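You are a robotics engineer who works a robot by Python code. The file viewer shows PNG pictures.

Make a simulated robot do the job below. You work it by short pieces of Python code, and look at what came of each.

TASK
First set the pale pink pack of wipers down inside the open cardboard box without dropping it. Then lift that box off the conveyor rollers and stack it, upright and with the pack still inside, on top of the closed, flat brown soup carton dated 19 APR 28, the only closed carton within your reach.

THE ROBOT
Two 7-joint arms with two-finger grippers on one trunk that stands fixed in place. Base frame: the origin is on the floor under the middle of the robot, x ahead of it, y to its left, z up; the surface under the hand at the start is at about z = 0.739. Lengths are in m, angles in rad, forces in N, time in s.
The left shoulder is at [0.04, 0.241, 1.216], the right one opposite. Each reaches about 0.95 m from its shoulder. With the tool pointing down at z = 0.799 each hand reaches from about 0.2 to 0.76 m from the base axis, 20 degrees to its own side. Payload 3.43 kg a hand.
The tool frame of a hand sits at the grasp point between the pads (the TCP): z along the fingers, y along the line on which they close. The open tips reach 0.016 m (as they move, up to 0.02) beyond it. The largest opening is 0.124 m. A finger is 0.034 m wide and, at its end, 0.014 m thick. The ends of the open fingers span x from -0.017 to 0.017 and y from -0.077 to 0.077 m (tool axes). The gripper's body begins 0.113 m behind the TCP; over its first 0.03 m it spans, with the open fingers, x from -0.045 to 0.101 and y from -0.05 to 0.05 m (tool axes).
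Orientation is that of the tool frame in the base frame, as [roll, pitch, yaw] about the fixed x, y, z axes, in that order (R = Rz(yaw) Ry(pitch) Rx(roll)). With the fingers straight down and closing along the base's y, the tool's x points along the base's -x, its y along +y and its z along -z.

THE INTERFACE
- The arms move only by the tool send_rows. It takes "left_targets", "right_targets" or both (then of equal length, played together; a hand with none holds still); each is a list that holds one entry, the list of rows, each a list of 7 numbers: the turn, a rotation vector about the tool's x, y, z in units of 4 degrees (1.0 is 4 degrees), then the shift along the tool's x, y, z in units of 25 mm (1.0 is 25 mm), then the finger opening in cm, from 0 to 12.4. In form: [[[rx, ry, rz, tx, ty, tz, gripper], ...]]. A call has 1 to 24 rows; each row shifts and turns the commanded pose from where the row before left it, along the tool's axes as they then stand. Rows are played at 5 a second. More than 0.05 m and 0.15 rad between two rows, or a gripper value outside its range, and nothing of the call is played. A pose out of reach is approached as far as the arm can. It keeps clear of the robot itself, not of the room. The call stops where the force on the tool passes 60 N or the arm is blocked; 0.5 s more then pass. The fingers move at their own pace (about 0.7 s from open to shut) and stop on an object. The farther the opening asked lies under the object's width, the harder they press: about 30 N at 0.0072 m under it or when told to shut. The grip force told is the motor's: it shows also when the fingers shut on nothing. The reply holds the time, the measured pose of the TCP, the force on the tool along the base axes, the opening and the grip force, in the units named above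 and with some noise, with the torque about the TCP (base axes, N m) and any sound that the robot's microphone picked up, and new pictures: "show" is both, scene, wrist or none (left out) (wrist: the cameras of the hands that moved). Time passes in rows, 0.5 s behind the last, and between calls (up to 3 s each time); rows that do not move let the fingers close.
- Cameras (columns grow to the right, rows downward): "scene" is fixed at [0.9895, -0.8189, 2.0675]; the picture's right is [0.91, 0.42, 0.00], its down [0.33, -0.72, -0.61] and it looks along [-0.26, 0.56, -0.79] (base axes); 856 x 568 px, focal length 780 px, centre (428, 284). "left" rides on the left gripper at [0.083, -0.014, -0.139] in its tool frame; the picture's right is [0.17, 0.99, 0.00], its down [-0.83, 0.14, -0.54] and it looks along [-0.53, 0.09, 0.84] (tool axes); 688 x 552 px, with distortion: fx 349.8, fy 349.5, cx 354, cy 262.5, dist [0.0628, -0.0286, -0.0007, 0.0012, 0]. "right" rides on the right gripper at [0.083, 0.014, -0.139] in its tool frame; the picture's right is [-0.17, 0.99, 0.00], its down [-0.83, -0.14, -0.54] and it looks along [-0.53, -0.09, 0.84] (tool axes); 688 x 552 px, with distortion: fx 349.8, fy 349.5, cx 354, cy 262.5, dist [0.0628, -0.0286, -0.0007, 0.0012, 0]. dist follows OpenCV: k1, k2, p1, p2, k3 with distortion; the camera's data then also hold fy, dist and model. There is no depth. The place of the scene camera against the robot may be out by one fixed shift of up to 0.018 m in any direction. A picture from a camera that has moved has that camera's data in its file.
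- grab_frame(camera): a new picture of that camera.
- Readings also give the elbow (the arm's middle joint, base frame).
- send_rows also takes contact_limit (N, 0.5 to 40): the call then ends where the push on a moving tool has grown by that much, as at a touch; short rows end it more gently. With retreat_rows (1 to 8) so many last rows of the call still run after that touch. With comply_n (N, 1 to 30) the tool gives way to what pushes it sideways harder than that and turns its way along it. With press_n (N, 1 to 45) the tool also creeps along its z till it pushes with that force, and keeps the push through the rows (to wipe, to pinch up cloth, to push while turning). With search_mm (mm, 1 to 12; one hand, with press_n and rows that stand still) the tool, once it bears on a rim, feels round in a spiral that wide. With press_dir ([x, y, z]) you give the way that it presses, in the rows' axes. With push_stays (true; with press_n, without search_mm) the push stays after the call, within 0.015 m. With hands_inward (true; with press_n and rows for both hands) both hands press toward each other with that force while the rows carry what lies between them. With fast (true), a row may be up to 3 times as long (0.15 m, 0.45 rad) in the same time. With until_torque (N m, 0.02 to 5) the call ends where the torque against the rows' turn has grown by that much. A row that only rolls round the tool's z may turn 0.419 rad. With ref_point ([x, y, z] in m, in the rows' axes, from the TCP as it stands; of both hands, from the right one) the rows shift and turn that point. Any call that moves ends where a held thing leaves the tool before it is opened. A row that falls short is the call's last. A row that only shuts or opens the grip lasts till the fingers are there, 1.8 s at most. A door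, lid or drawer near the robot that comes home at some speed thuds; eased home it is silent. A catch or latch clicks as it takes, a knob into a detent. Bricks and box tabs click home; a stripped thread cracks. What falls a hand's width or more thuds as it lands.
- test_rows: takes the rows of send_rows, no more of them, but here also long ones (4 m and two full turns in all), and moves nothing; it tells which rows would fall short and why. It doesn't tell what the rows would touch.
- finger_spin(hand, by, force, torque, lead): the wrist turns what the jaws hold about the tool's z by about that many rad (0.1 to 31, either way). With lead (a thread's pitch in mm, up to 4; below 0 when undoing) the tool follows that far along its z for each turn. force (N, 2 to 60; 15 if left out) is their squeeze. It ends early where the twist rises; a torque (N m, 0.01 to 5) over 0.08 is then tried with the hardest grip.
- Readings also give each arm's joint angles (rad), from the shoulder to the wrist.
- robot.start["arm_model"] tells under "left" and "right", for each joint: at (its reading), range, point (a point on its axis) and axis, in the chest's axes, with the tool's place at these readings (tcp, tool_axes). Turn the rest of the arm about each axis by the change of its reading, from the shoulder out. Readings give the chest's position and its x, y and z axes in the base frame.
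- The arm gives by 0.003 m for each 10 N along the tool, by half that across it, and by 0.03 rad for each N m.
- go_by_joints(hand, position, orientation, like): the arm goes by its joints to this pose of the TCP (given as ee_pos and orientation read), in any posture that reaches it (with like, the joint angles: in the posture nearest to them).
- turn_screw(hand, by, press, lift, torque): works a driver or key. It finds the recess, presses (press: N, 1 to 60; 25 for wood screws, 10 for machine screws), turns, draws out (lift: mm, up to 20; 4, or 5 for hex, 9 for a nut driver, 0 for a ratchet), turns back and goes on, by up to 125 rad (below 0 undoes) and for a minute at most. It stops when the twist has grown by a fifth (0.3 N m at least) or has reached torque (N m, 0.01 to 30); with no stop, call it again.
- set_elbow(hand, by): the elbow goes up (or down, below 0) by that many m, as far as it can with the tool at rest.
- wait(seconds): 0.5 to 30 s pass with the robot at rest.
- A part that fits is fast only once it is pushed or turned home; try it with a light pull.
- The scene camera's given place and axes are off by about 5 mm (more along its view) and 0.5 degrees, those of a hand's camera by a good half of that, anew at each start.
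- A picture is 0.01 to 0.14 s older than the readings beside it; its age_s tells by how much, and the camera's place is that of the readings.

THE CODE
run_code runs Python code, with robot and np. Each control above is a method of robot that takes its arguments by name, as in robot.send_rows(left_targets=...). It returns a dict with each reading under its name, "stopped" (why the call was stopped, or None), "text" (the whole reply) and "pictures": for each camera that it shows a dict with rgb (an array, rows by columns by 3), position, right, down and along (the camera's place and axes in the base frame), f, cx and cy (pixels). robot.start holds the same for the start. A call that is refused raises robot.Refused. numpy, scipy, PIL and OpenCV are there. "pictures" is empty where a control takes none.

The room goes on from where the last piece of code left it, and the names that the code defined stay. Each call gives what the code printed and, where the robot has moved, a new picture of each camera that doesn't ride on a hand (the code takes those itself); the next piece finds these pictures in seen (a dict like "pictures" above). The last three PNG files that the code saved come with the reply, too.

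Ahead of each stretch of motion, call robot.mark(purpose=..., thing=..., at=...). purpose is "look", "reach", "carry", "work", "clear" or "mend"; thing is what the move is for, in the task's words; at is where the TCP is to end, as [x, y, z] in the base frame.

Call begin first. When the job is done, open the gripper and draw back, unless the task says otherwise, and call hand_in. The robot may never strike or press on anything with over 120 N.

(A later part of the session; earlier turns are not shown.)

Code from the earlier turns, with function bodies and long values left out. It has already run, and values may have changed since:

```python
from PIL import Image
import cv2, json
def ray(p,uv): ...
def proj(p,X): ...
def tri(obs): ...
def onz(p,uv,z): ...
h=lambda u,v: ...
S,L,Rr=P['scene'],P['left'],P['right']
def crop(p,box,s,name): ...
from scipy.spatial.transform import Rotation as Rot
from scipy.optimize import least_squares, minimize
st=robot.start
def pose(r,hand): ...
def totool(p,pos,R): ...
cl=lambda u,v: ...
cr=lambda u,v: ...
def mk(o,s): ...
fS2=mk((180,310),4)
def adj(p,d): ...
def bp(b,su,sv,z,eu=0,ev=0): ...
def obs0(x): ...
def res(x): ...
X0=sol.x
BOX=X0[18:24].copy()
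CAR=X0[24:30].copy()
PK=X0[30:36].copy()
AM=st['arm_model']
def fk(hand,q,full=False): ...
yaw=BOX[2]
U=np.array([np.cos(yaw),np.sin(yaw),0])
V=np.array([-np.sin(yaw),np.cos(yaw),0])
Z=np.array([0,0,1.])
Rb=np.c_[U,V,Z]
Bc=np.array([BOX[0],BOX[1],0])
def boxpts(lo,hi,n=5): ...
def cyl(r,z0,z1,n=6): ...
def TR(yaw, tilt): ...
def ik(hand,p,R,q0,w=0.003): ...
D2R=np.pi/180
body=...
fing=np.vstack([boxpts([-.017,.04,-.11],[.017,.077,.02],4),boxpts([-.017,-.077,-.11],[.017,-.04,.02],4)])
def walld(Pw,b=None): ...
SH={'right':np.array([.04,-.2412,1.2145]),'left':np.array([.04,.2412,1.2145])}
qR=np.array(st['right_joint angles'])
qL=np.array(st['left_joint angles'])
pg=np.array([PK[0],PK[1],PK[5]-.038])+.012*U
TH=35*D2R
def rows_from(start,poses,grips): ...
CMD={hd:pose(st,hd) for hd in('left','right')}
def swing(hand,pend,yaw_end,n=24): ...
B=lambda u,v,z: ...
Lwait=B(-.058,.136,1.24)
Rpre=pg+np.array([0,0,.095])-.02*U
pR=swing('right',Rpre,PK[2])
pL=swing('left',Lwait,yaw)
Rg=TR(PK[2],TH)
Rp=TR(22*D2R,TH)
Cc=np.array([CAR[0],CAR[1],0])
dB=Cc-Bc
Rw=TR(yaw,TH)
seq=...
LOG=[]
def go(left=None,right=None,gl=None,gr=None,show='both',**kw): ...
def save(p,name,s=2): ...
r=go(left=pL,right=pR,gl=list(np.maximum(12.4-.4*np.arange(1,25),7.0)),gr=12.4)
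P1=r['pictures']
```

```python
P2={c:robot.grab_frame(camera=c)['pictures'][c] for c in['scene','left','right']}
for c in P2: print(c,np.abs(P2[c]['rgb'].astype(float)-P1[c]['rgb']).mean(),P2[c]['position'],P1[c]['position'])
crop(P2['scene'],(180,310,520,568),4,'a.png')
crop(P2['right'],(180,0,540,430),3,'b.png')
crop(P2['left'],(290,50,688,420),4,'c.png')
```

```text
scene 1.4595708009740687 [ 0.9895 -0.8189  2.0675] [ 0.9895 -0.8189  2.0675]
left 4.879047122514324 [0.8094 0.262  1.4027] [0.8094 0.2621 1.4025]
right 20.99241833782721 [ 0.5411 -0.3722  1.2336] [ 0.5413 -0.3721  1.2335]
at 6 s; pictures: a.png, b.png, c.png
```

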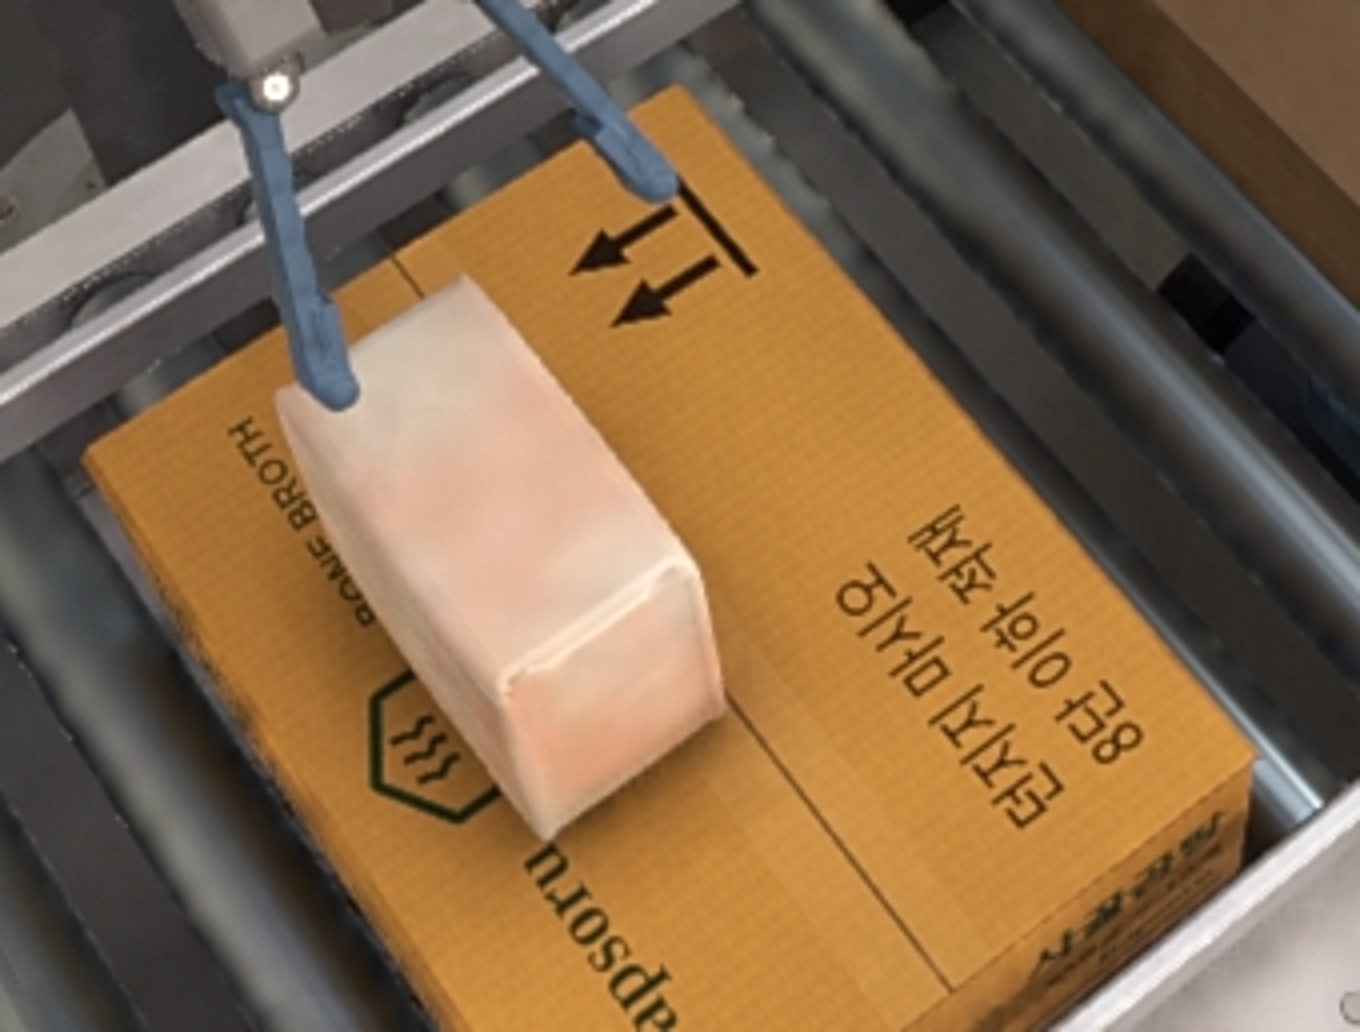

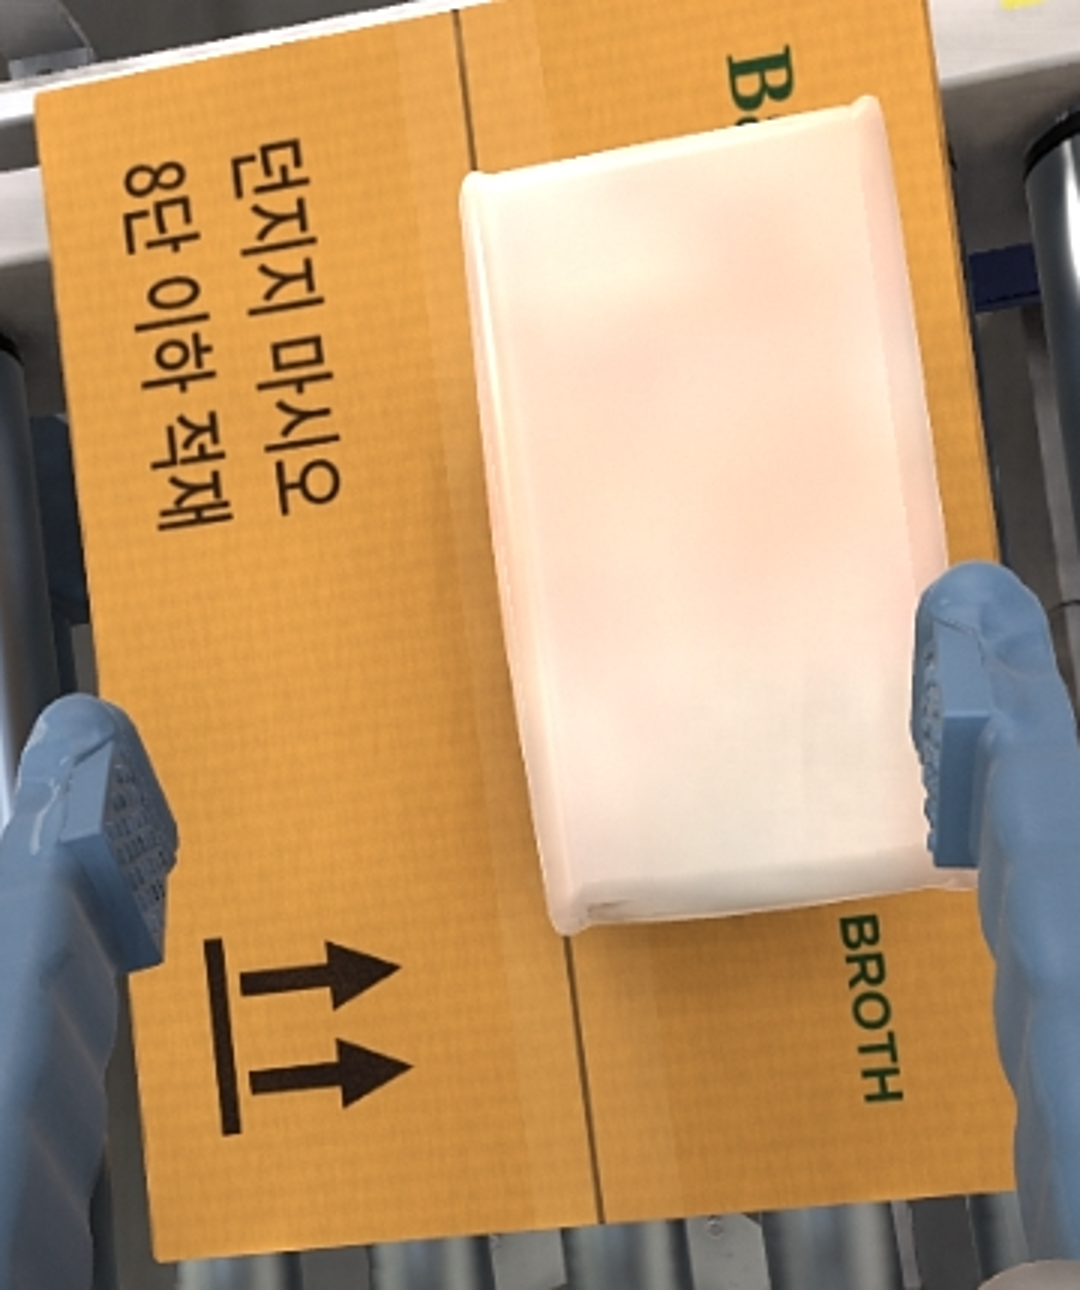

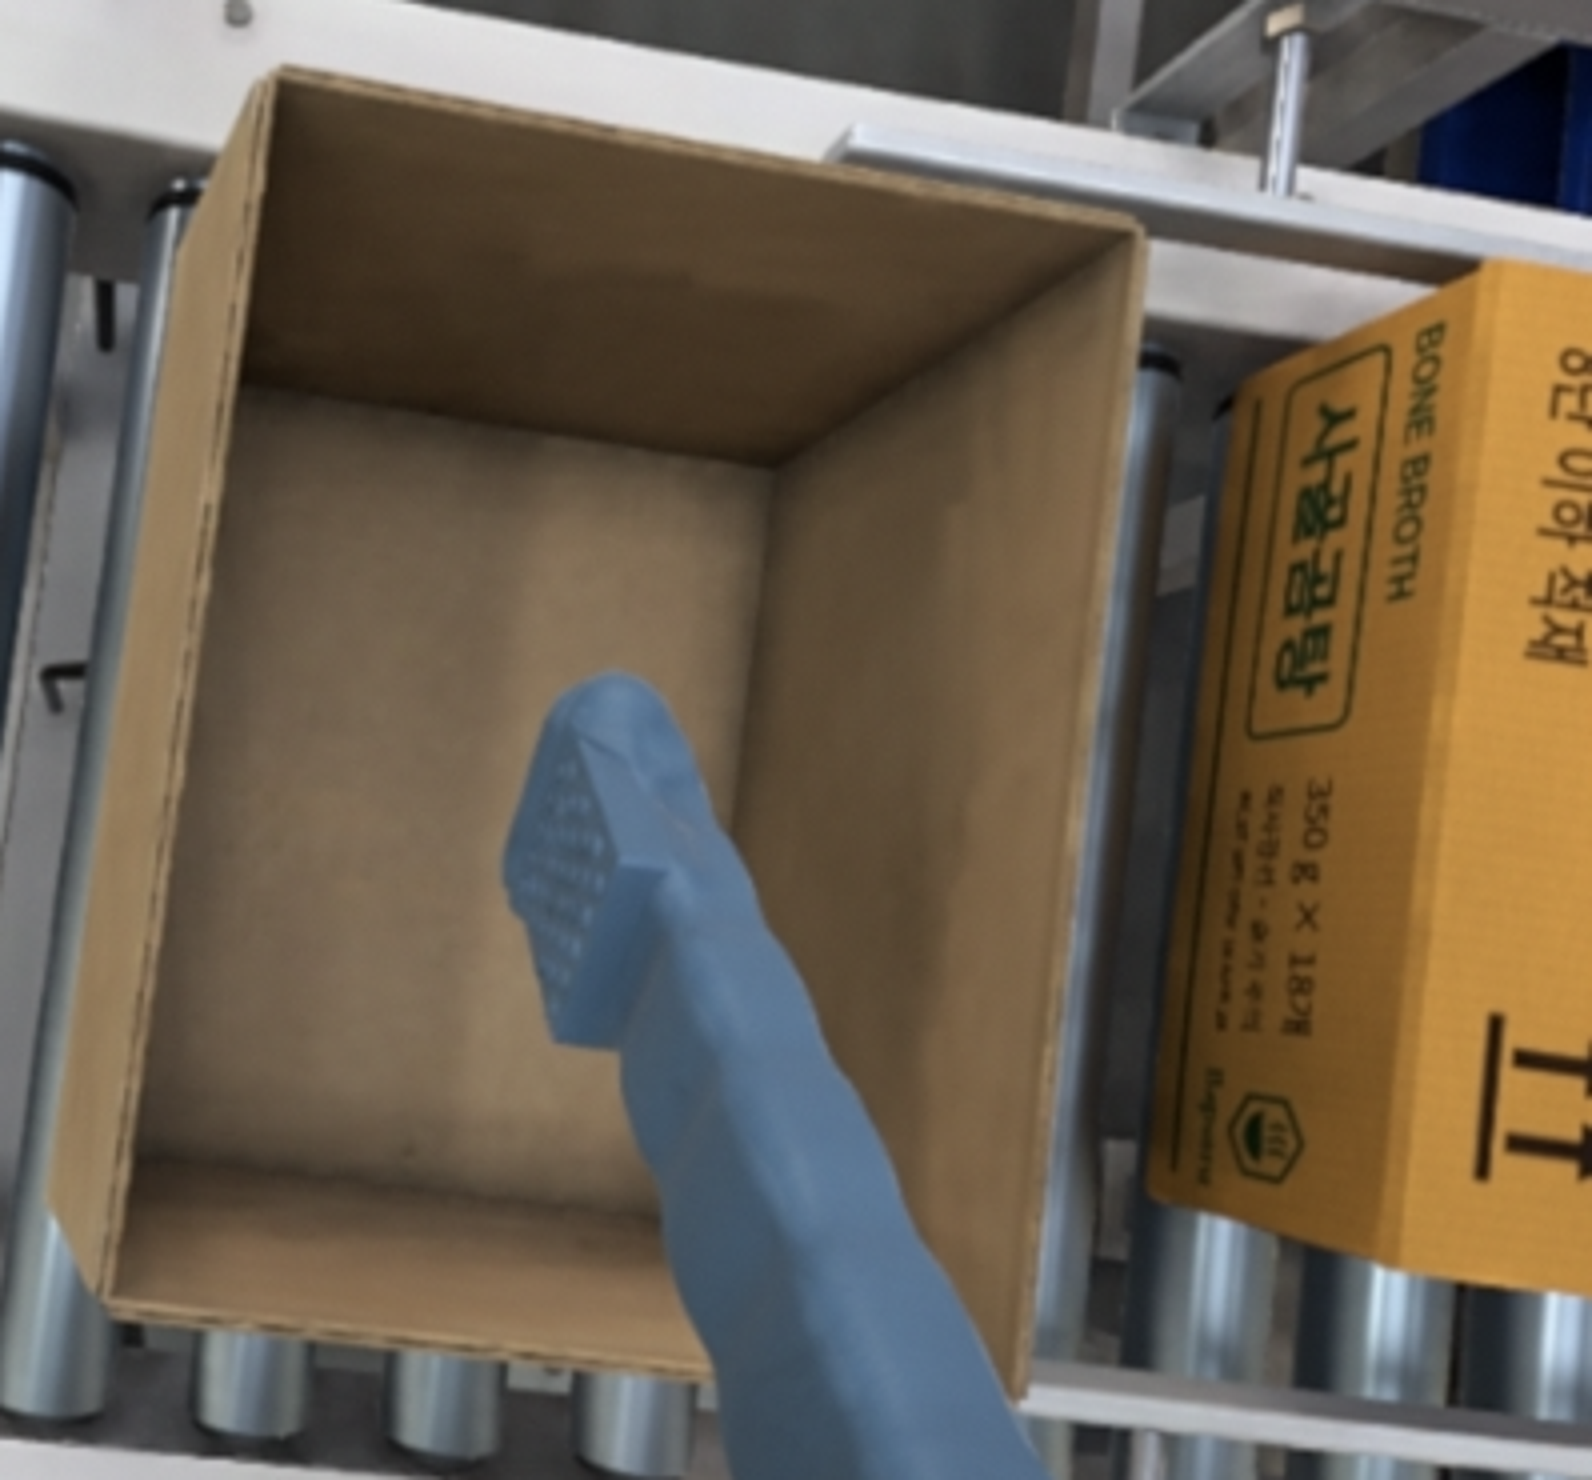

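```python
P3={c:robot.grab_frame(camera=c)['pictures'][c] for c in['scene','left','right']}
for c in P3: print(c,np.abs(P3[c]['rgb'].astype(float)-P2[c]['rgb']).mean(),P3[c]['position'])
crop(P3['scene'],(180,310,520,568),4,'a.png')
crop(P3['right'],(180,0,540,430),3,'b.png')
```

```text
scene 0.8128057676275723 [ 0.9895 -0.8189  2.0675]
left 4.257204246713853 [0.8094 0.262  1.4027]
right 13.00111293674868 [ 0.5411 -0.3722  1.2336]
at 6 s; pictures: a.png, b.png
```

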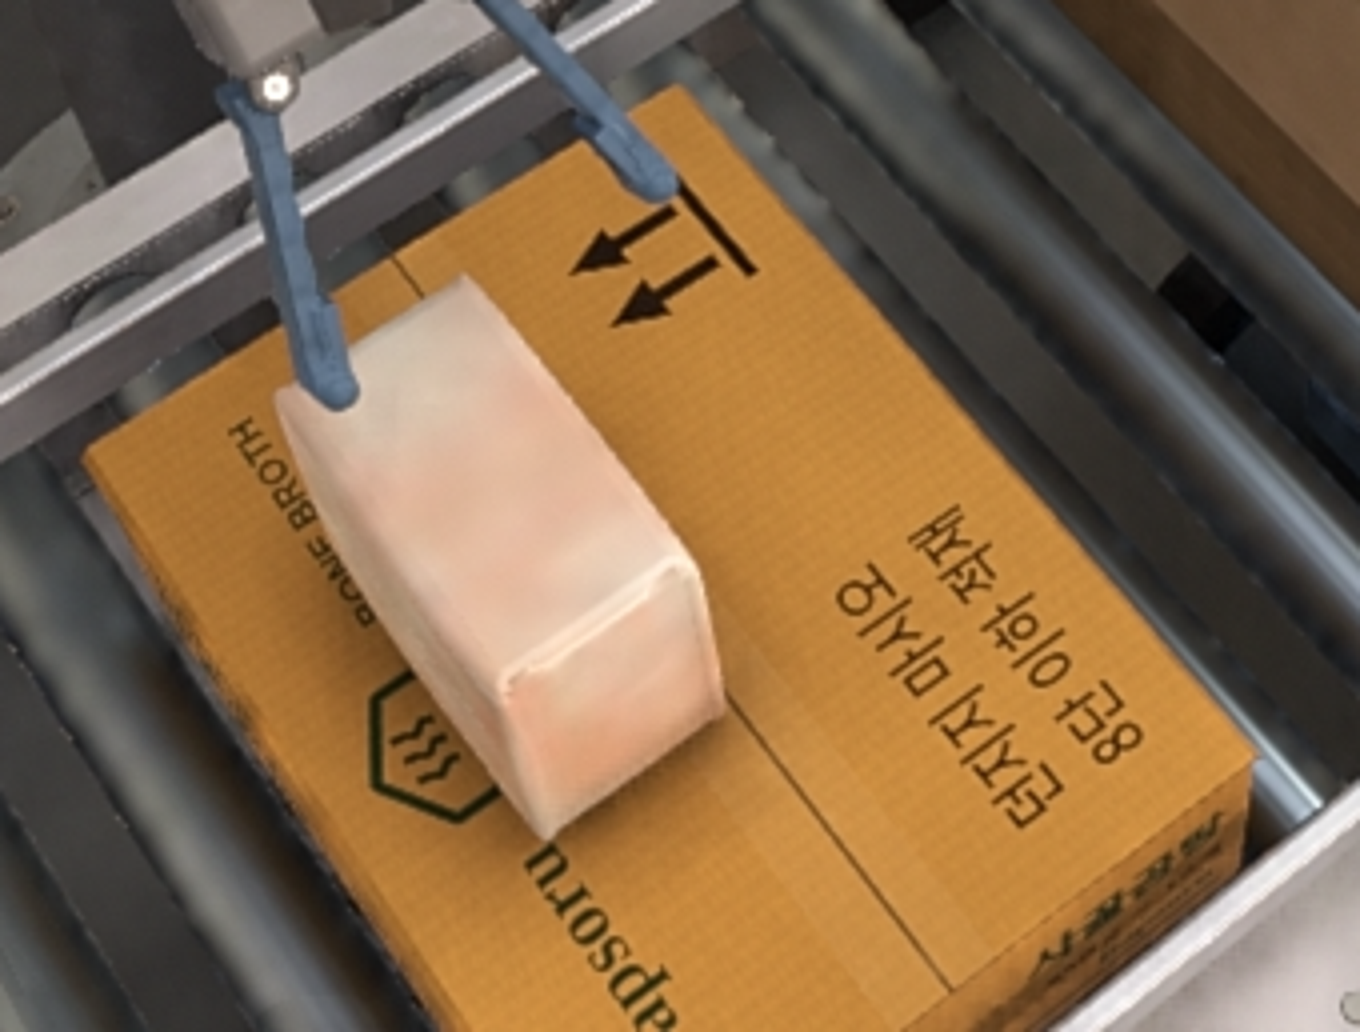

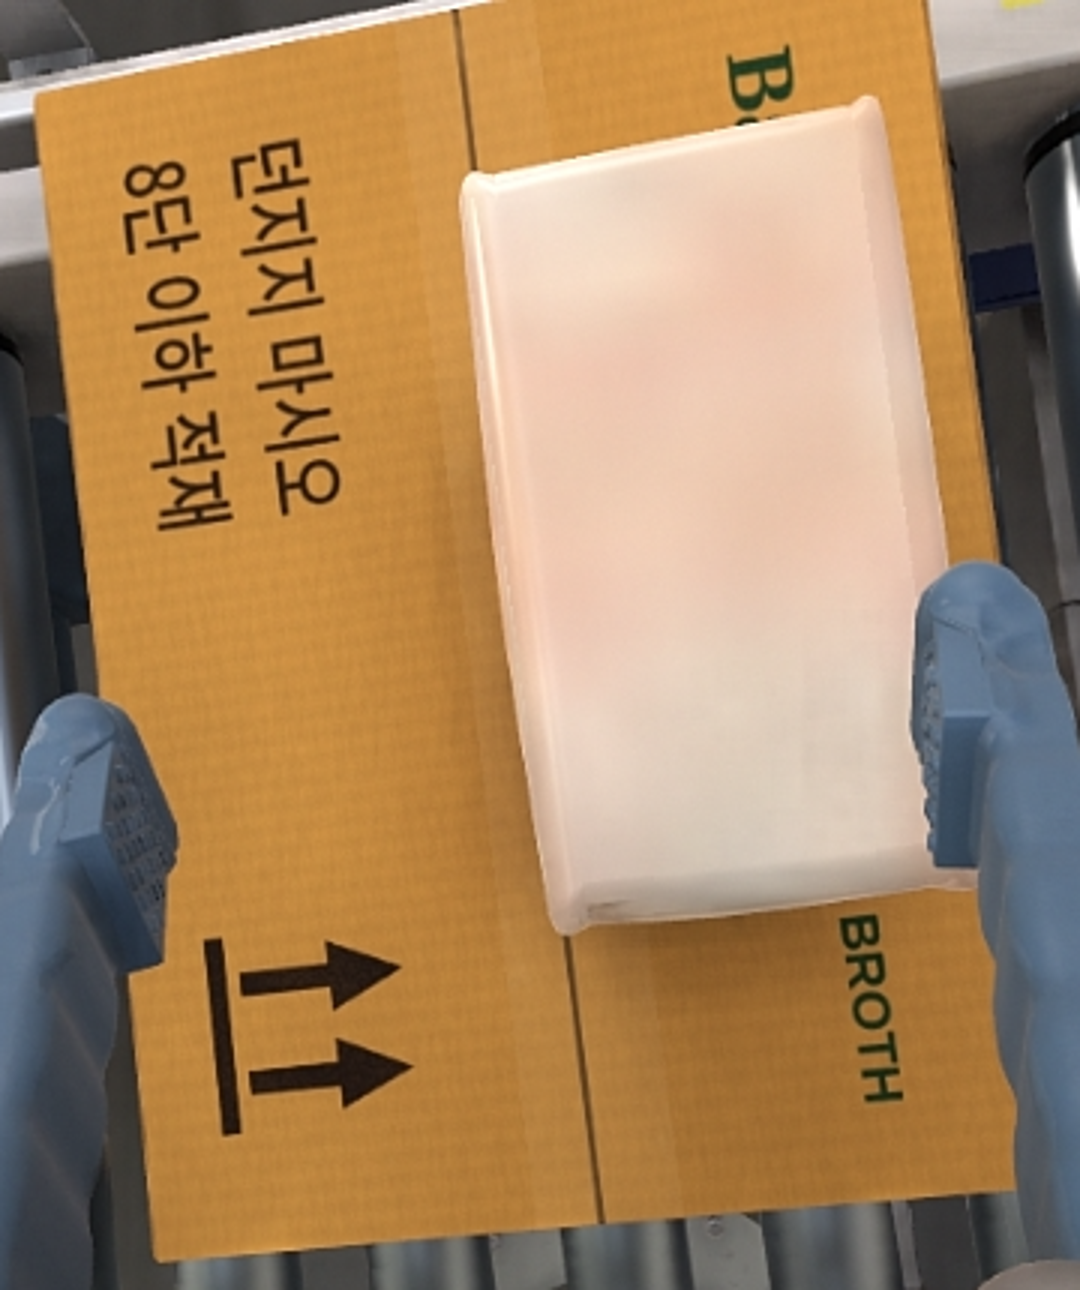

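```python
def camR(p): return np.c_[p['right'],p['down'],p['along']]
def adjw(p,p0,d):
    M=camR(p)@camR(p0).T
    return adj(p,np.r_[M@d[:3],M@d[3:]])
gL=mk((290,50),4);gR=mk((180,0),3)
pr1,Rr1=pose(LOG[-1],'right')
def obs1(x):
    s=adj(S,x[:6]);l=adjw(P3['left'],L,x[6:12]);r=adjw(P3['right'],Rr,x[12:18])
    b=x[18:24];c=x[24:30];k=np.r_[x[42:45],x[33:36]];z0=x[36];t=.004
    return [(l,gL(277,82),bp(b,1,1,b[5]),.7),(l,gL(1130,234),bp(b,1,-1,b[5]),.7),(l,gL(118,1298),bp(b,-1,1,b[5]),.7),(l,gL(1008,1386),bp(b,-1,-1,b[5]),1.2),(l,gL(774,467),bp(b,1,-1,x[41]),1),
    (l,gL(1487,260),bp(c,1,1,c[5]),1),(l,gL(1392,1268),bp(c,-1,1,c[5]),1),(l,gL(1150,1195),bp(c,-1,1,z0),1),(l,gL(1240,382),bp(c,1,1,z0),1),
    (r,gR(34,95),bp(c,1,1,c[5]),.7),(r,gR(157,1262),bp(c,-1,1,c[5]),.7),(r,gR(603,1223),bp(c,-1,0,c[5]),.7),(r,gR(455,9),bp(c,1,0,c[5]),.7),
    (r,h(199,346),bp(b,1,-1,z0,t,t),1),(r,h(246,853),bp(b,-1,-1,z0,t,t),1),(r,h(54,285),bp(b,1,-1,x[40],0,x[38]),1),
    (r,gR(463,173),bp(k,1,1,k[5]),2),(r,gR(876,95),bp(k,1,-1,k[5]),2),(r,gR(556,937),bp(k,-1,1,k[5]),2),(r,gR(988,888),bp(k,-1,-1,k[5]),3),
    (s,fS2(274,393),bp(k,-1,-1,k[5]),1.5),(s,fS2(464,273),bp(k,-1,1,k[5]),1.5),(s,fS2(695,557),bp(k,1,1,k[5]),1.5),(s,fS2(500,677),bp(k,1,-1,k[5]),1.5),(s,fS2(545,843),bp(k,1,-1,c[5]),1.5),(s,fS2(725,714),bp(k,1,1,c[5]),1.5)]
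def res1(x): return np.concatenate([res(x)]+[(proj(p,X)-np.array(uv))/w for p,uv,X,w in obs1(x)])
sol=least_squares(res1,np.r_[X0,.58,-.42,-.46],x_scale=.01);X1=sol.x
print(sol.cost,len(sol.fun));print(X1[:18].reshape(3,6));print(X1[18:36].reshape(3,6));print(X1[36:])
print(np.sqrt(np.diag(np.linalg.inv(sol.jac.T@sol.jac)))[18:]);print(np.round(sol.fun[121:],1))
Sc=adj(S,X1[:6]);BOX=X1[18:24].copy();CAR=X1[24:30].copy();PK=np.r_[X1[42:45],X1[33:36]]
cL=lambda p:adjw(p,L,X1[6:12]);cR=lambda p:adjw(p,Rr,X1[12:18])
yaw=BOX[2];U=np.array([np.cos(yaw),np.sin(yaw),0]);V=np.array([-np.sin(yaw),np.cos(yaw),0]);Rb=np.c_[U,V,Z];Bc=np.array([BOX[0],BOX[1],0])
```

```text
48.75555700745987 173
[[ 0.0019 -0.0065 -0.0023 -0.0048  0.0081  0.0032]
 [ 0.0015 -0.0004 -0.0017  0.0069  0.0043 -0.0001]
 [ 0.0016 -0.001  -0.0029 -0.0001  0.0006  0.0076]]
[[ 0.802   0.097  -0.467   0.3593  0.2698  0.9888]
 [ 0.6213 -0.387  -0.4757  0.4075  0.3024  0.8791]
 [ 0.5666 -0.3651 -0.4631  0.1552  0.0834  1.019 ]]
[ 0.7495  0.0257  0.0188  0.0213  0.867   0.7542  0.5823 -0.4209 -0.4695]
[0.0005 0.0004 0.0017 0.0008 0.0007 0.0014 0.0006 0.0005 0.0019 0.001
 0.001  0.0014 0.0013 0.0011 0.0111 0.0013 0.001  0.0018 0.0015 0.0012
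 0.0017 0.0021 0.0019 0.003  0.0009 0.0009 0.0063]
[ 0.   0.8 -0.  -0.   0.  -1.4 -0.   1.3 -0.1  0.4  1.8 -1.  -0.3  0.3
 -1.2  0.9 -0.8 -1.3 -0.8 -0.9  0.2  0.2  0.3 -1.3  0.2  1.9  0.1 -0.6
  1.   0.4 -0.5  0.5 -0.6  0.9  0.2  0.1  0.  -0.7  0.1 -0.6  0.4 -0.9
 -0.  -0.7 -0.5  0.  -0.3  2.5  0.3 -0.7 -0.5 -0.3]
at 6 s; pictures: none, as the robot has not moved
```

```python
ss=lambda s:(lambda t:3*t*t-2*t**3)(np.clip(s,0,1))
def slerp(R0,R1,s): return R0@Rot.from_rotvec(Rot.from_matrix(R0.T@R1).as_rotvec()*s).as_matrix()
pg=np.array([PK[0],PK[1],PK[5]-.038])+.012*U;Rg=TR(PK[2],TH)
p0,R0=CMD['right'];d=pg-p0;n=10
path=[(p0+V*(d@V)*ss(i/n/.5)+U*(d@U)*ss(i/n/.85)+Z*d[2]*ss((i/n-.25)/.75),slerp(R0,Rg,ss(i/n/.5))) for i in range(1,n+1)]
for p,_ in path:print((p-pg)@Rb)
robot.mark(purpose='reach',thing='pale pink pack of wipers',at=[float(x) for x in pg])
r=go(right=path,gr=12.4)
save(r['pictures']['right'],'r.png');crop(r['pictures']['scene'],(180,260,520,568),4,'a.png')
```

```text
[-0.0565  0.0369  0.0913]
[-0.0505  0.0267  0.0913]
[-0.042   0.0145  0.0902]
[-0.032   0.0043  0.0818]
[-0.0217  0.      0.0676]
[-0.0123 -0.      0.0502]
[-0.0048 -0.      0.0321]
[-0.0006 -0.      0.016 ]
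[0.     0.     0.0044]
[0. 0. 0.]
time: 8.0
left_ee_pos: [0.8143, 0.2462, 1.2425]
left_orientation: [3.139, -0.608, -0.471]
left_contact_force: [-0.1, 0.2, 0.1]
left_torque: [0.02, 0.02, -0.02]
left_finger_gap: 0.0716
left_grasp_force: 0.0
left_joint angles: [1.873, 0.353, -1.438, 0.536, -1.944, 1.609, -0.745]
left_elbow: [0.3789, 0.3379, 1.3235]
right_ee_pos: [0.5915, -0.426, 0.9818]
right_orientation: [-3.141, -0.612, -0.465]
right_contact_force: [-1.4, -0.7, 0.8]
right_torque: [0.01, 0.07, 0.03]
right_finger_gap: 0.124
right_grasp_force: 0.1
right_joint angles: [1.237, 1.175, -1.257, 1.948, -2.779, 1.695, 0.733]
right_elbow: [0.2035, -0.5682, 1.1718]
right joints allow a turn about the tool's z of: [2.269, -4.014]
chest position: [0.0, 0.0001, 1.2145]
chest axes: [[1.0, 0.0, 0.0001], [0.0, 1.0, 0.0], [-0.0001, 0.0, 1.0]]
right err [-0.0015  0.0003  0.0008] [-0.0001 -0.0012  0.0048]
at 8 s; pictures: scene, r.png, a.png
```

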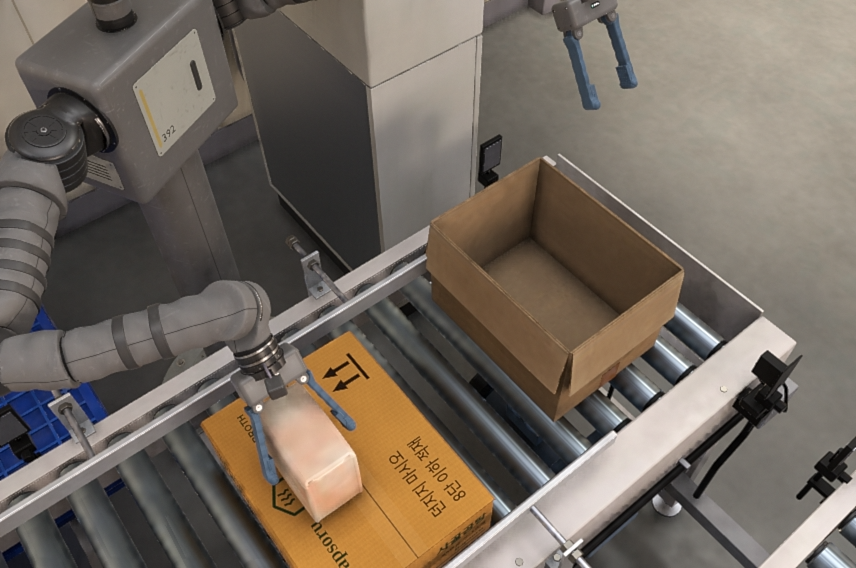

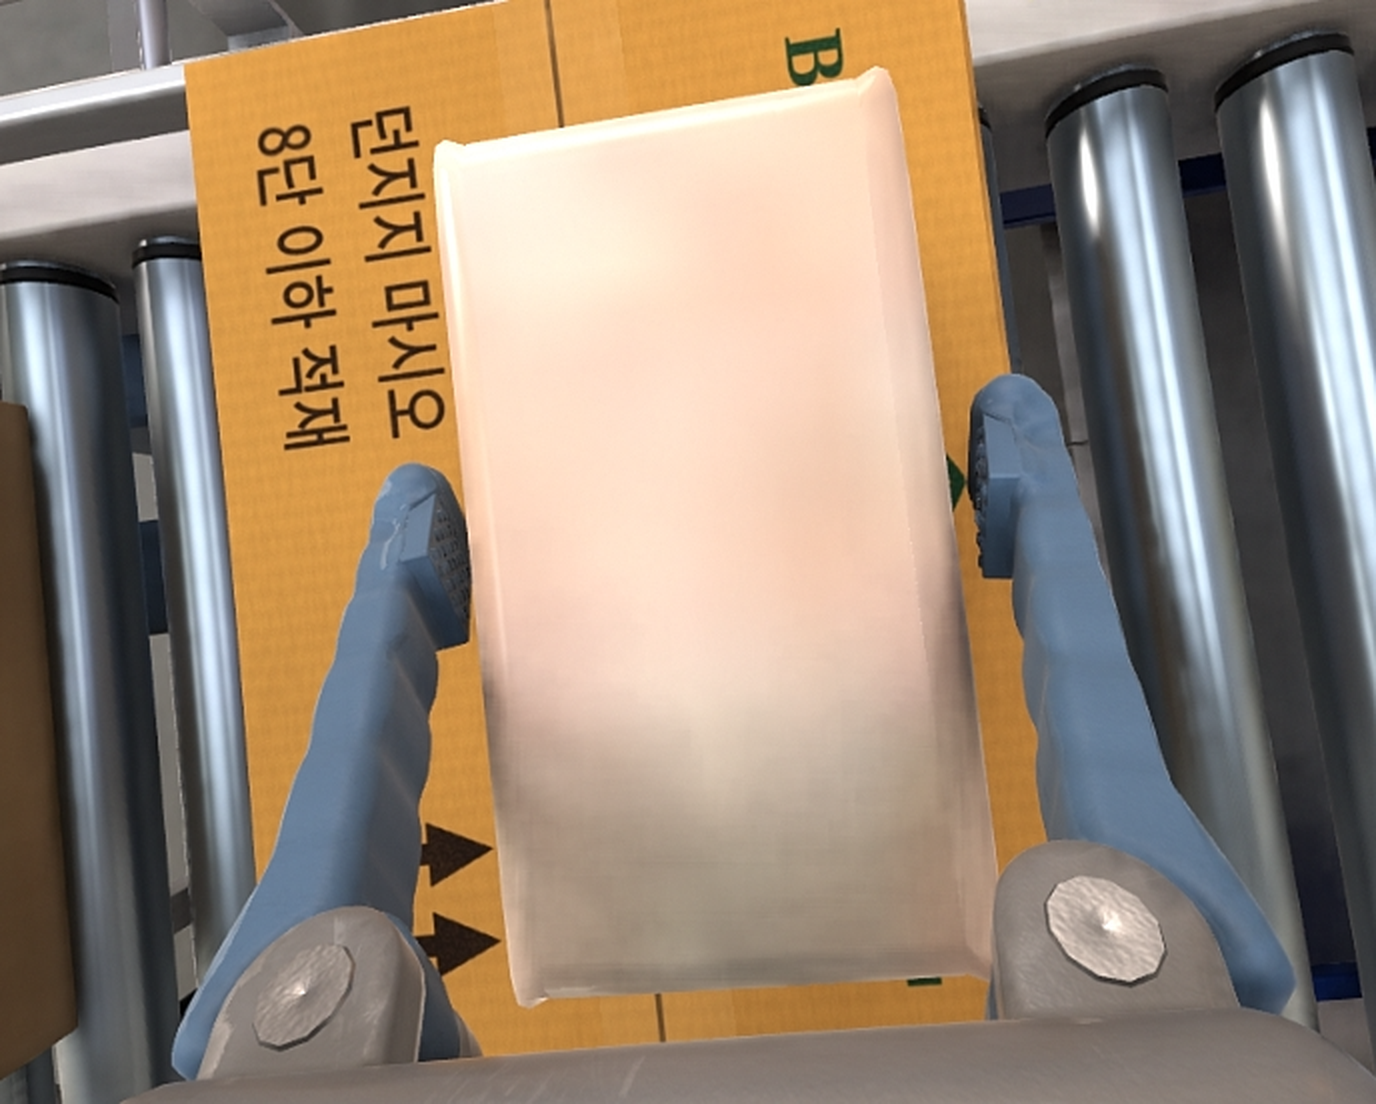

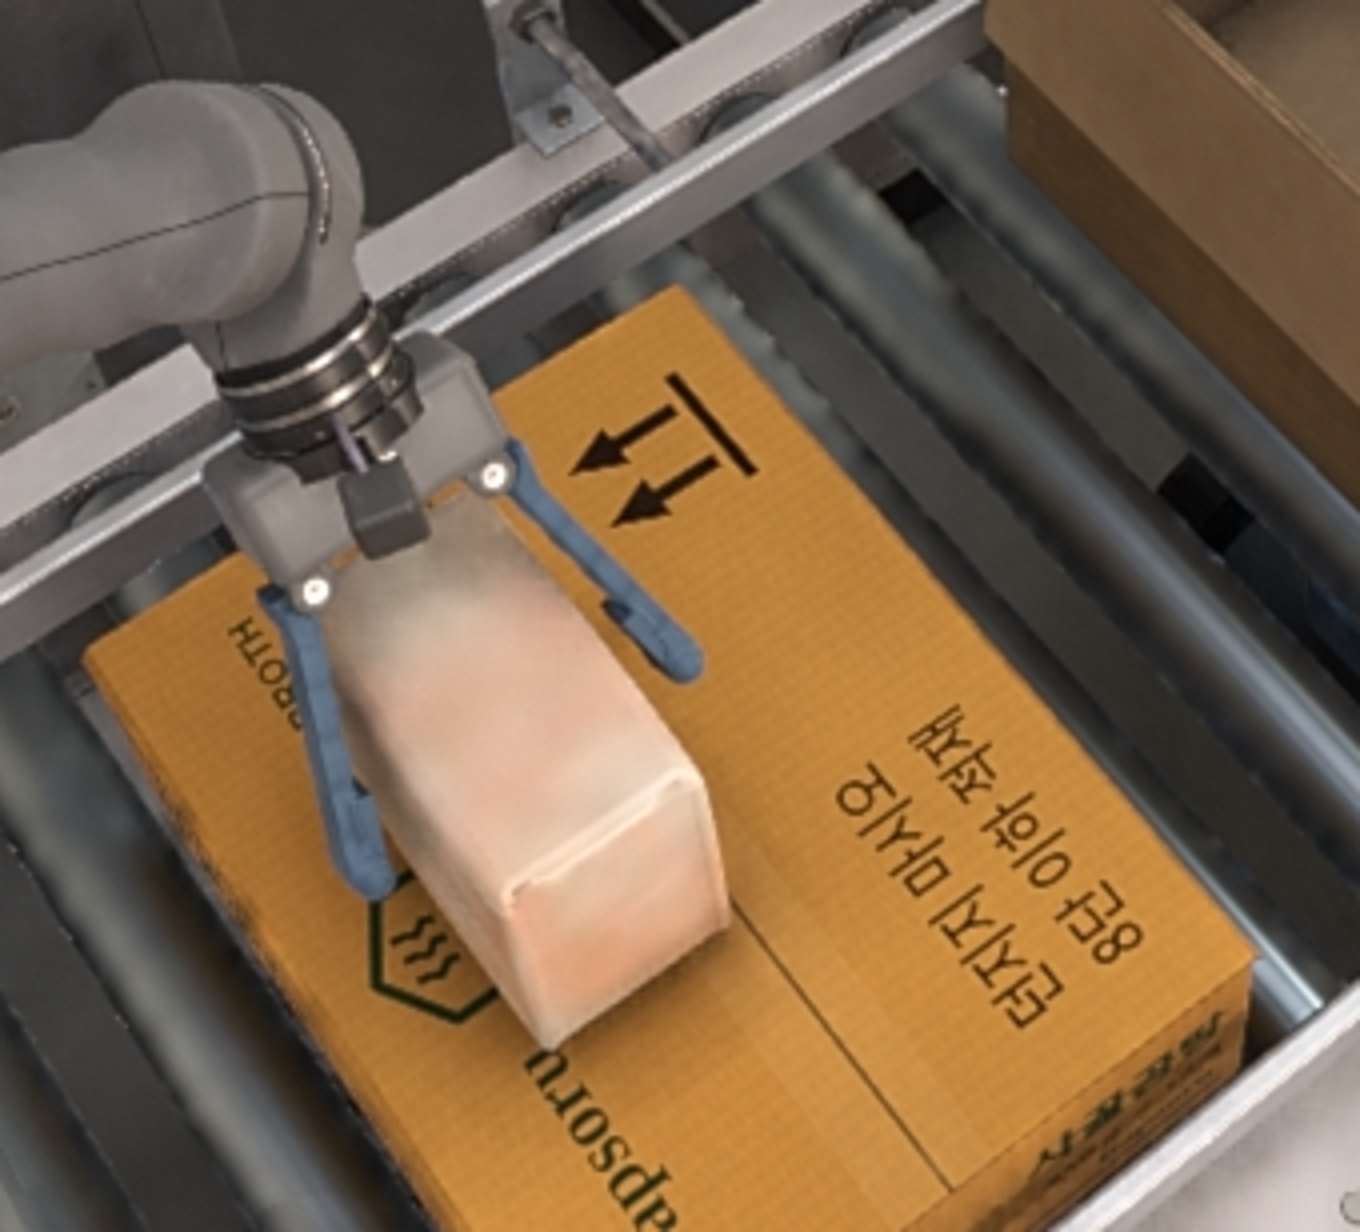

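```python
r=go(right=[CMD['right']],gr=7.0)
save(r['pictures']['right'],'r.png');Pg=r['pictures']['right']
# plan carry
zt=.981-.8791+.7542
best=[]
for ps in range(8,35,3):
    R=TR(ps*D2R,TH)
    for az in np.arange(25,31,.125):
        zw=zt+.245*np.cos(TH);rh=np.sqrt(.696**2-(zw-1.2145)**2)
        Wp=np.array([.04+rh*np.cos(az*D2R),-.2412+rh*np.sin(az*D2R),zw]);p=Wp+.245*R[:,2]
        c1=walld(np.vstack([body,fing])@R.T+p).min();best.append((round(c1,4),ps,az,p))
best.sort(key=lambda b:-b[0]);print(best[:8])
```

```text
time: 9.4
left_ee_pos: [0.8144, 0.2461, 1.2424]
left_orientation: [3.139, -0.608, -0.471]
left_contact_force: [0.2, -1.1, 0.0]
left_mean force: [0.02, -0.35, 0.02]
left_torque: [-0.03, 0.03, -0.06]
left_finger_gap: 0.0716
left_grasp_force: 0.0
left_joint angles: [1.873, 0.351, -1.438, 0.536, -1.944, 1.609, -0.745]
left_elbow: [0.3789, 0.3379, 1.3235]
right_ee_pos: [0.5913, -0.4263, 0.9808]
right_orientation: [3.14, -0.609, -0.468]
right_contact_force: [0.7, -0.3, 0.6]
right_mean force: [-0.09, -0.12, 0.7]
right_torque: [-0.06, -0.04, 0.01]
right_finger_gap: 0.1152
right_grasp_force: 29.5
right_joint angles: [1.239, 1.173, -1.258, 1.946, -2.78, 1.702, 0.733]
right_elbow: [0.203, -0.5657, 1.171]
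right joints allow a turn about the tool's z of: [2.269, -4.014]
chest position: [0.0001, 0.0001, 1.2145]
chest axes: [[1.0, 0.0, 0.0], [0.0, 1.0, 0.0], [0.0, 0.0, 1.0]]
right err [-0.0017  0.     -0.0002] [-0.0003  0.0023  0.0005]
[(np.float64(0.0279), 26, np.float64(27.0), array([0.7703, 0.1282, 0.8561])), (np.float64(0.0278), 23, np.float64(27.375), array([0.7713, 0.1254, 0.8561])), (np.float64(0.0276), 26, np.float64(27.125), array([0.7696, 0.1295, 0.8561])), (np.float64(0.0273), 20, np.float64(27.75), array([0.772 , 0.1225, 0.8561])), (np.float64(0.0272), 26, np.float64(26.875), array([0.771 , 0.1268, 0.8561])), (np.float64(0.0269), 23, np.float64(27.25), array([0.772 , 0.1241, 0.8561])), (np.float64(0.0268), 23, np.float64(27.5), array([0.7707, 0.1267, 0.8561])), (np.float64(0.0267), 29, np.float64(26.75), array([0.7683, 0.132 , 0.8561]))]
at 9 s; pictures: scene, r.png
```

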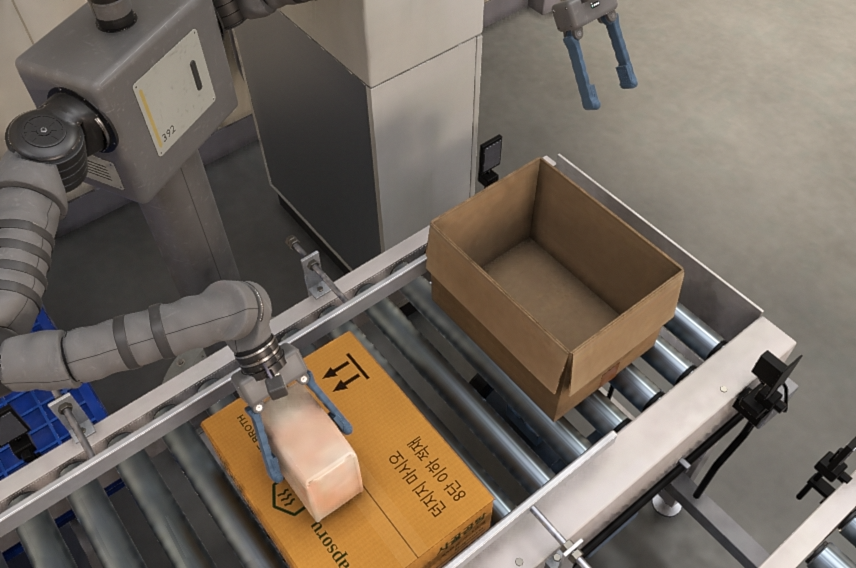

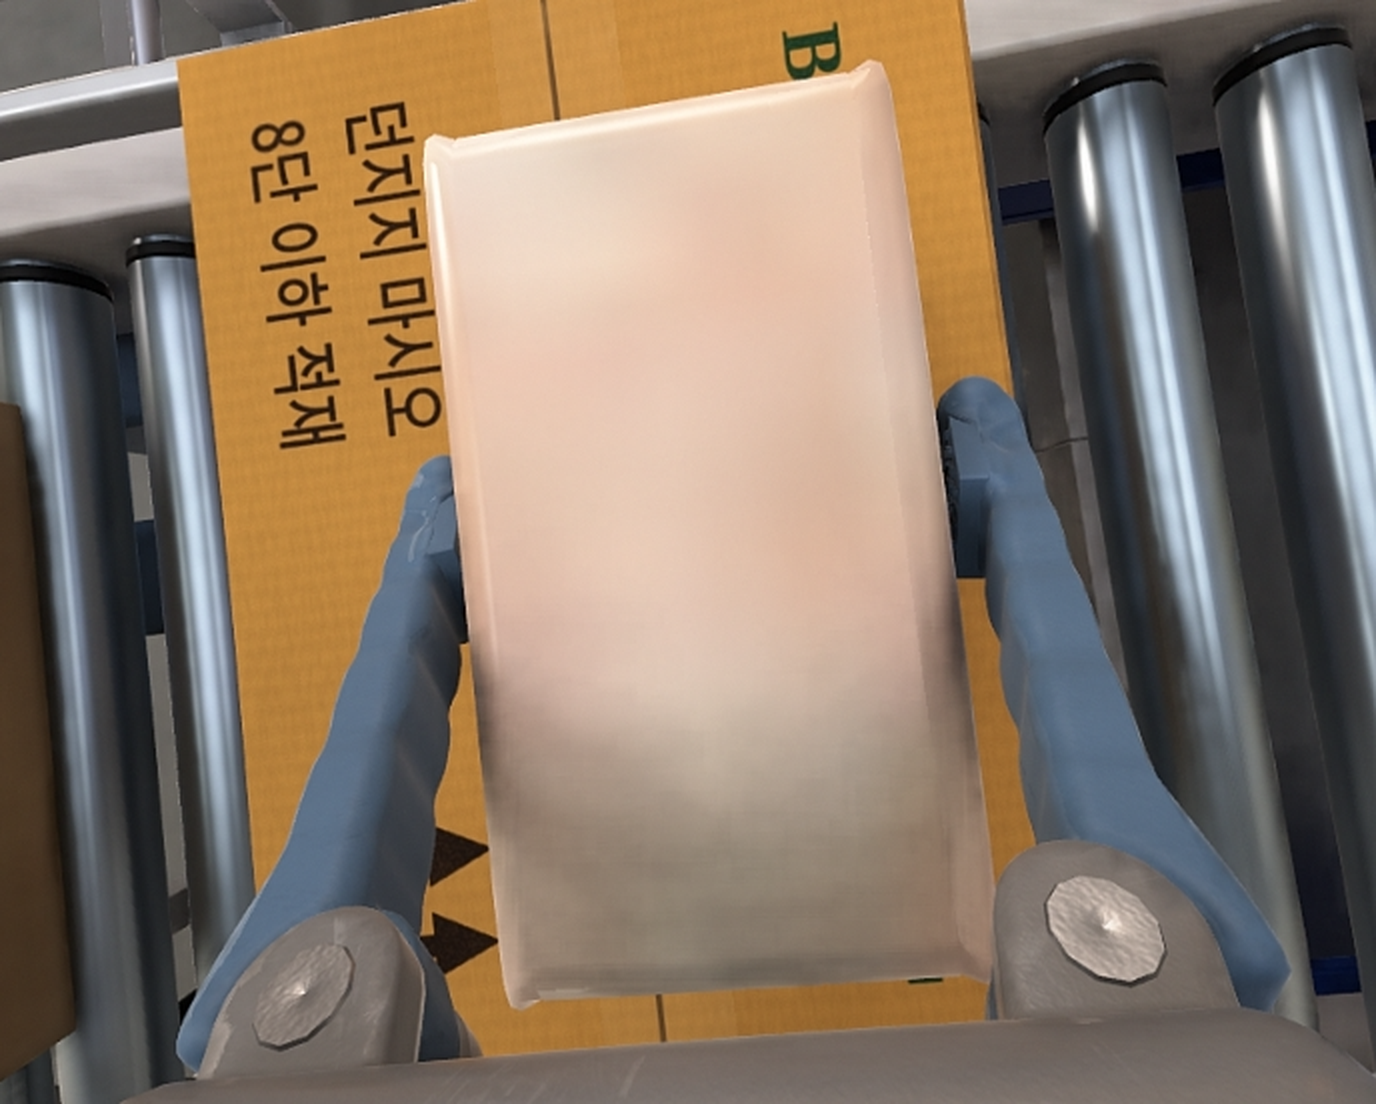

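```python
pplace=np.array([.7713,.1254,zt]);Rp=TR(23*D2R,TH)
p0,R0=CMD['right'];n=22;path=[]
for i in range(1,n+1):
    s=i/n;e=ss((s-.1)/.87)
    p=p0+(pplace-p0)*e;p[2]=p0[2]+(1.132-p0[2])*ss(s/.5)-.022*ss((s-.84)/.16)
    path.append((p,slerp(R0,Rp,e)))
pk=boxpts([-.078-.012,-.048,-.102],[.078-.012,.048,.038],6)
q=np.array(r['right_joint angles'])
for p,R in path:
    q,e=ik('right',p,R,q);y=np.arctan2(R[1,0],R[0,0])
    print(p,round(walld(pk@Rot.from_euler('z',y).as_matrix().T+p).__abs__().min(),3),q,round(e,4))
print(robot.test_rows(right_targets=[rows_from(CMD['right'],path+[(pplace+.12*Z,Rp),(pplace-.008*Z,Rp)],7.)])['text'])
```

```text
[ 0.593  -0.4263  0.9845] 0.368 [ 1.2442  1.1726 -1.255   1.9479 -2.779   1.7069  0.7281] 0.0
[ 0.593  -0.4263  0.9941] 0.369 [ 1.2636  1.1735 -1.2514  1.9498 -2.7722  1.7277  0.7107] 0.0
[ 0.5939 -0.4235  1.0085] 0.365 [ 1.2943  1.1685 -1.2474  1.9514 -2.764   1.7607  0.6839] 0.0
[ 0.5974 -0.4126  1.0264] 0.354 [ 1.3364  1.1468 -1.2464  1.9504 -2.7577  1.8049  0.6496] 0.0
[ 0.6033 -0.3943  1.0462] 0.332 [ 1.3864  1.1085 -1.2488  1.9441 -2.7523  1.8541  0.6117] 0.0
[ 0.6113 -0.3697  1.0668] 0.304 [ 1.4397  1.0548 -1.2544  1.9297 -2.7462  1.9014  0.5738] 0.0
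[ 0.621  -0.3396  1.0866] 0.271 [ 1.491   0.9877 -1.2617  1.9049 -2.7382  1.9404  0.5386] 0.0
[ 0.6322 -0.305   1.1044] 0.231 [ 1.5355  0.9096 -1.2687  1.8687 -2.7281  1.9663  0.5071] 0.0
[ 0.6445 -0.2669  1.1188] 0.19 [ 1.5692  0.8232 -1.2738  1.821  -2.7168  1.9765  0.4789] 0.0
[ 0.6577 -0.2261  1.1285] 0.147 [ 1.5898  0.7313 -1.2766  1.7626 -2.7058  1.9698  0.4535] 0.0
[ 0.6714 -0.1837  1.132 ] 0.104 [ 1.5963  0.6367 -1.2775  1.6953 -2.6967  1.9461  0.4301] 0.0
[ 0.6854 -0.1405  1.132 ] 0.063 [ 1.5952  0.5401 -1.2768  1.6167 -2.6876  1.9107  0.4032] 0.0
[ 0.6992 -0.0976  1.132 ] 0.041 [ 1.5942  0.4417 -1.2738  1.5241 -2.6753  1.8689  0.3679] 0.0
[ 0.7127 -0.0558  1.132 ] 0.041 [ 1.5939  0.3427 -1.2684  1.4184 -2.6596  1.8221  0.3243] 0.0
[ 0.7256 -0.0161  1.132 ] 0.041 [ 1.5949  0.2445 -1.2605  1.3009 -2.6407  1.7715  0.2729] 0.0
[0.7374 0.0205 1.132 ] 0.041 [ 1.598   0.1479 -1.2498  1.1735 -2.619   1.7189  0.215 ] 0.0
[0.748  0.0532 1.132 ] 0.041 [ 1.6038  0.0544 -1.2363  1.0387 -2.5953  1.666   0.1522] 0.0
[0.7569 0.0809 1.132 ] 0.041 [ 1.6126 -0.0341 -1.2202  0.9005 -2.5706  1.6148  0.0871] 0.0
[0.764  0.1027 1.1307] 0.047 [ 1.622  -0.1134 -1.2028  0.7685 -2.5474  1.5665  0.0258] 0.0
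[0.7688 0.1177 1.1232] 0.051 [ 1.6208 -0.1722 -1.189   0.668  -2.5319  1.5207 -0.0167] 0.0
[0.7711 0.1249 1.1143] 0.049 [ 1.6122 -0.2003 -1.1827  0.6206 -2.5264  1.4909 -0.0336] 0.0
[0.7713 0.1254 1.11  ] 0.046 [ 1.6051 -0.1996 -1.1844  0.6236 -2.5277  1.4847 -0.0295] 0.0
every row is in reach
at 9 s; pictures: scene
```

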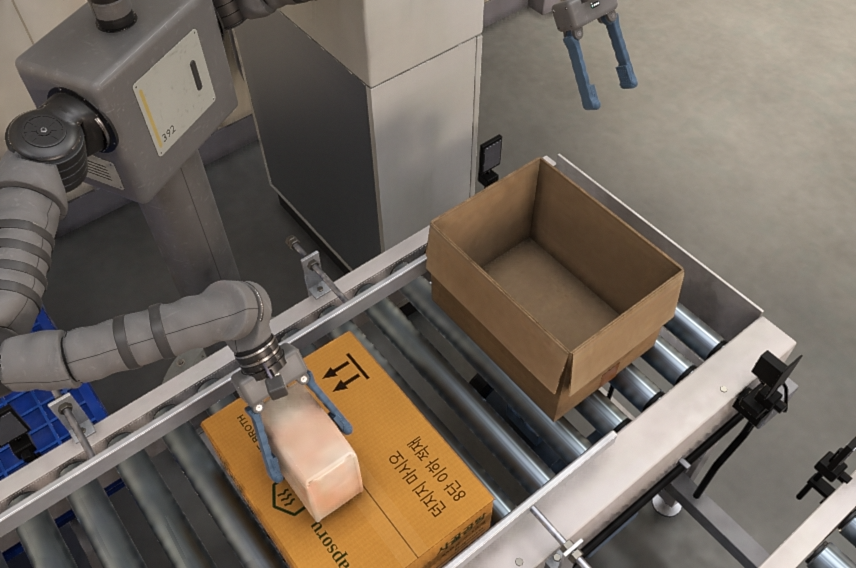

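```python
robot.mark(purpose='carry',thing='pale pink pack of wipers',at=[float(x) for x in pplace])
r=go(right=path,gr=7.0)
save(r['pictures']['right'],'r.png');pl_=robot.grab_frame(camera='left')['pictures']['left'];save(pl_,'l.png')
```

```text
time: 14.4
left_ee_pos: [0.8143, 0.2466, 1.2422]
left_orientation: [3.139, -0.608, -0.471]
left_contact_force: [-0.3, 1.1, 0.5]
left_torque: [-0.01, 0.01, 0.02]
left_finger_gap: 0.0716
left_grasp_force: 0.1
left_joint angles: [1.873, 0.354, -1.44, 0.539, -1.944, 1.609, -0.744]
left_elbow: [0.3769, 0.3389, 1.3245]
right_ee_pos: [0.7705, 0.1224, 1.1102]
right_orientation: [3.141, -0.613, 0.404]
right_contact_force: [0.1, 0.5, -2.6]
right_torque: [0.01, -0.03, -0.02]
right_finger_gap: 0.1147
right_grasp_force: 29.7
right_joint angles: [1.655, -0.168, -1.358, 0.653, -2.337, 1.417, 0.037]
right_elbow: [0.3934, -0.1473, 1.2513]
right joints allow a turn about the tool's z of: [3.142, -3.142]
chest position: [0.0002, 0.0001, 1.2145]
chest axes: [[1.0, 0.0, -0.0001], [0.0, 1.0, 0.0], [0.0001, 0.0, 1.0]]
right err [-0.0008 -0.003   0.0002] [ 0.0004 -0.0022  0.0022]
at 14 s; pictures: scene, r.png, l.png
```

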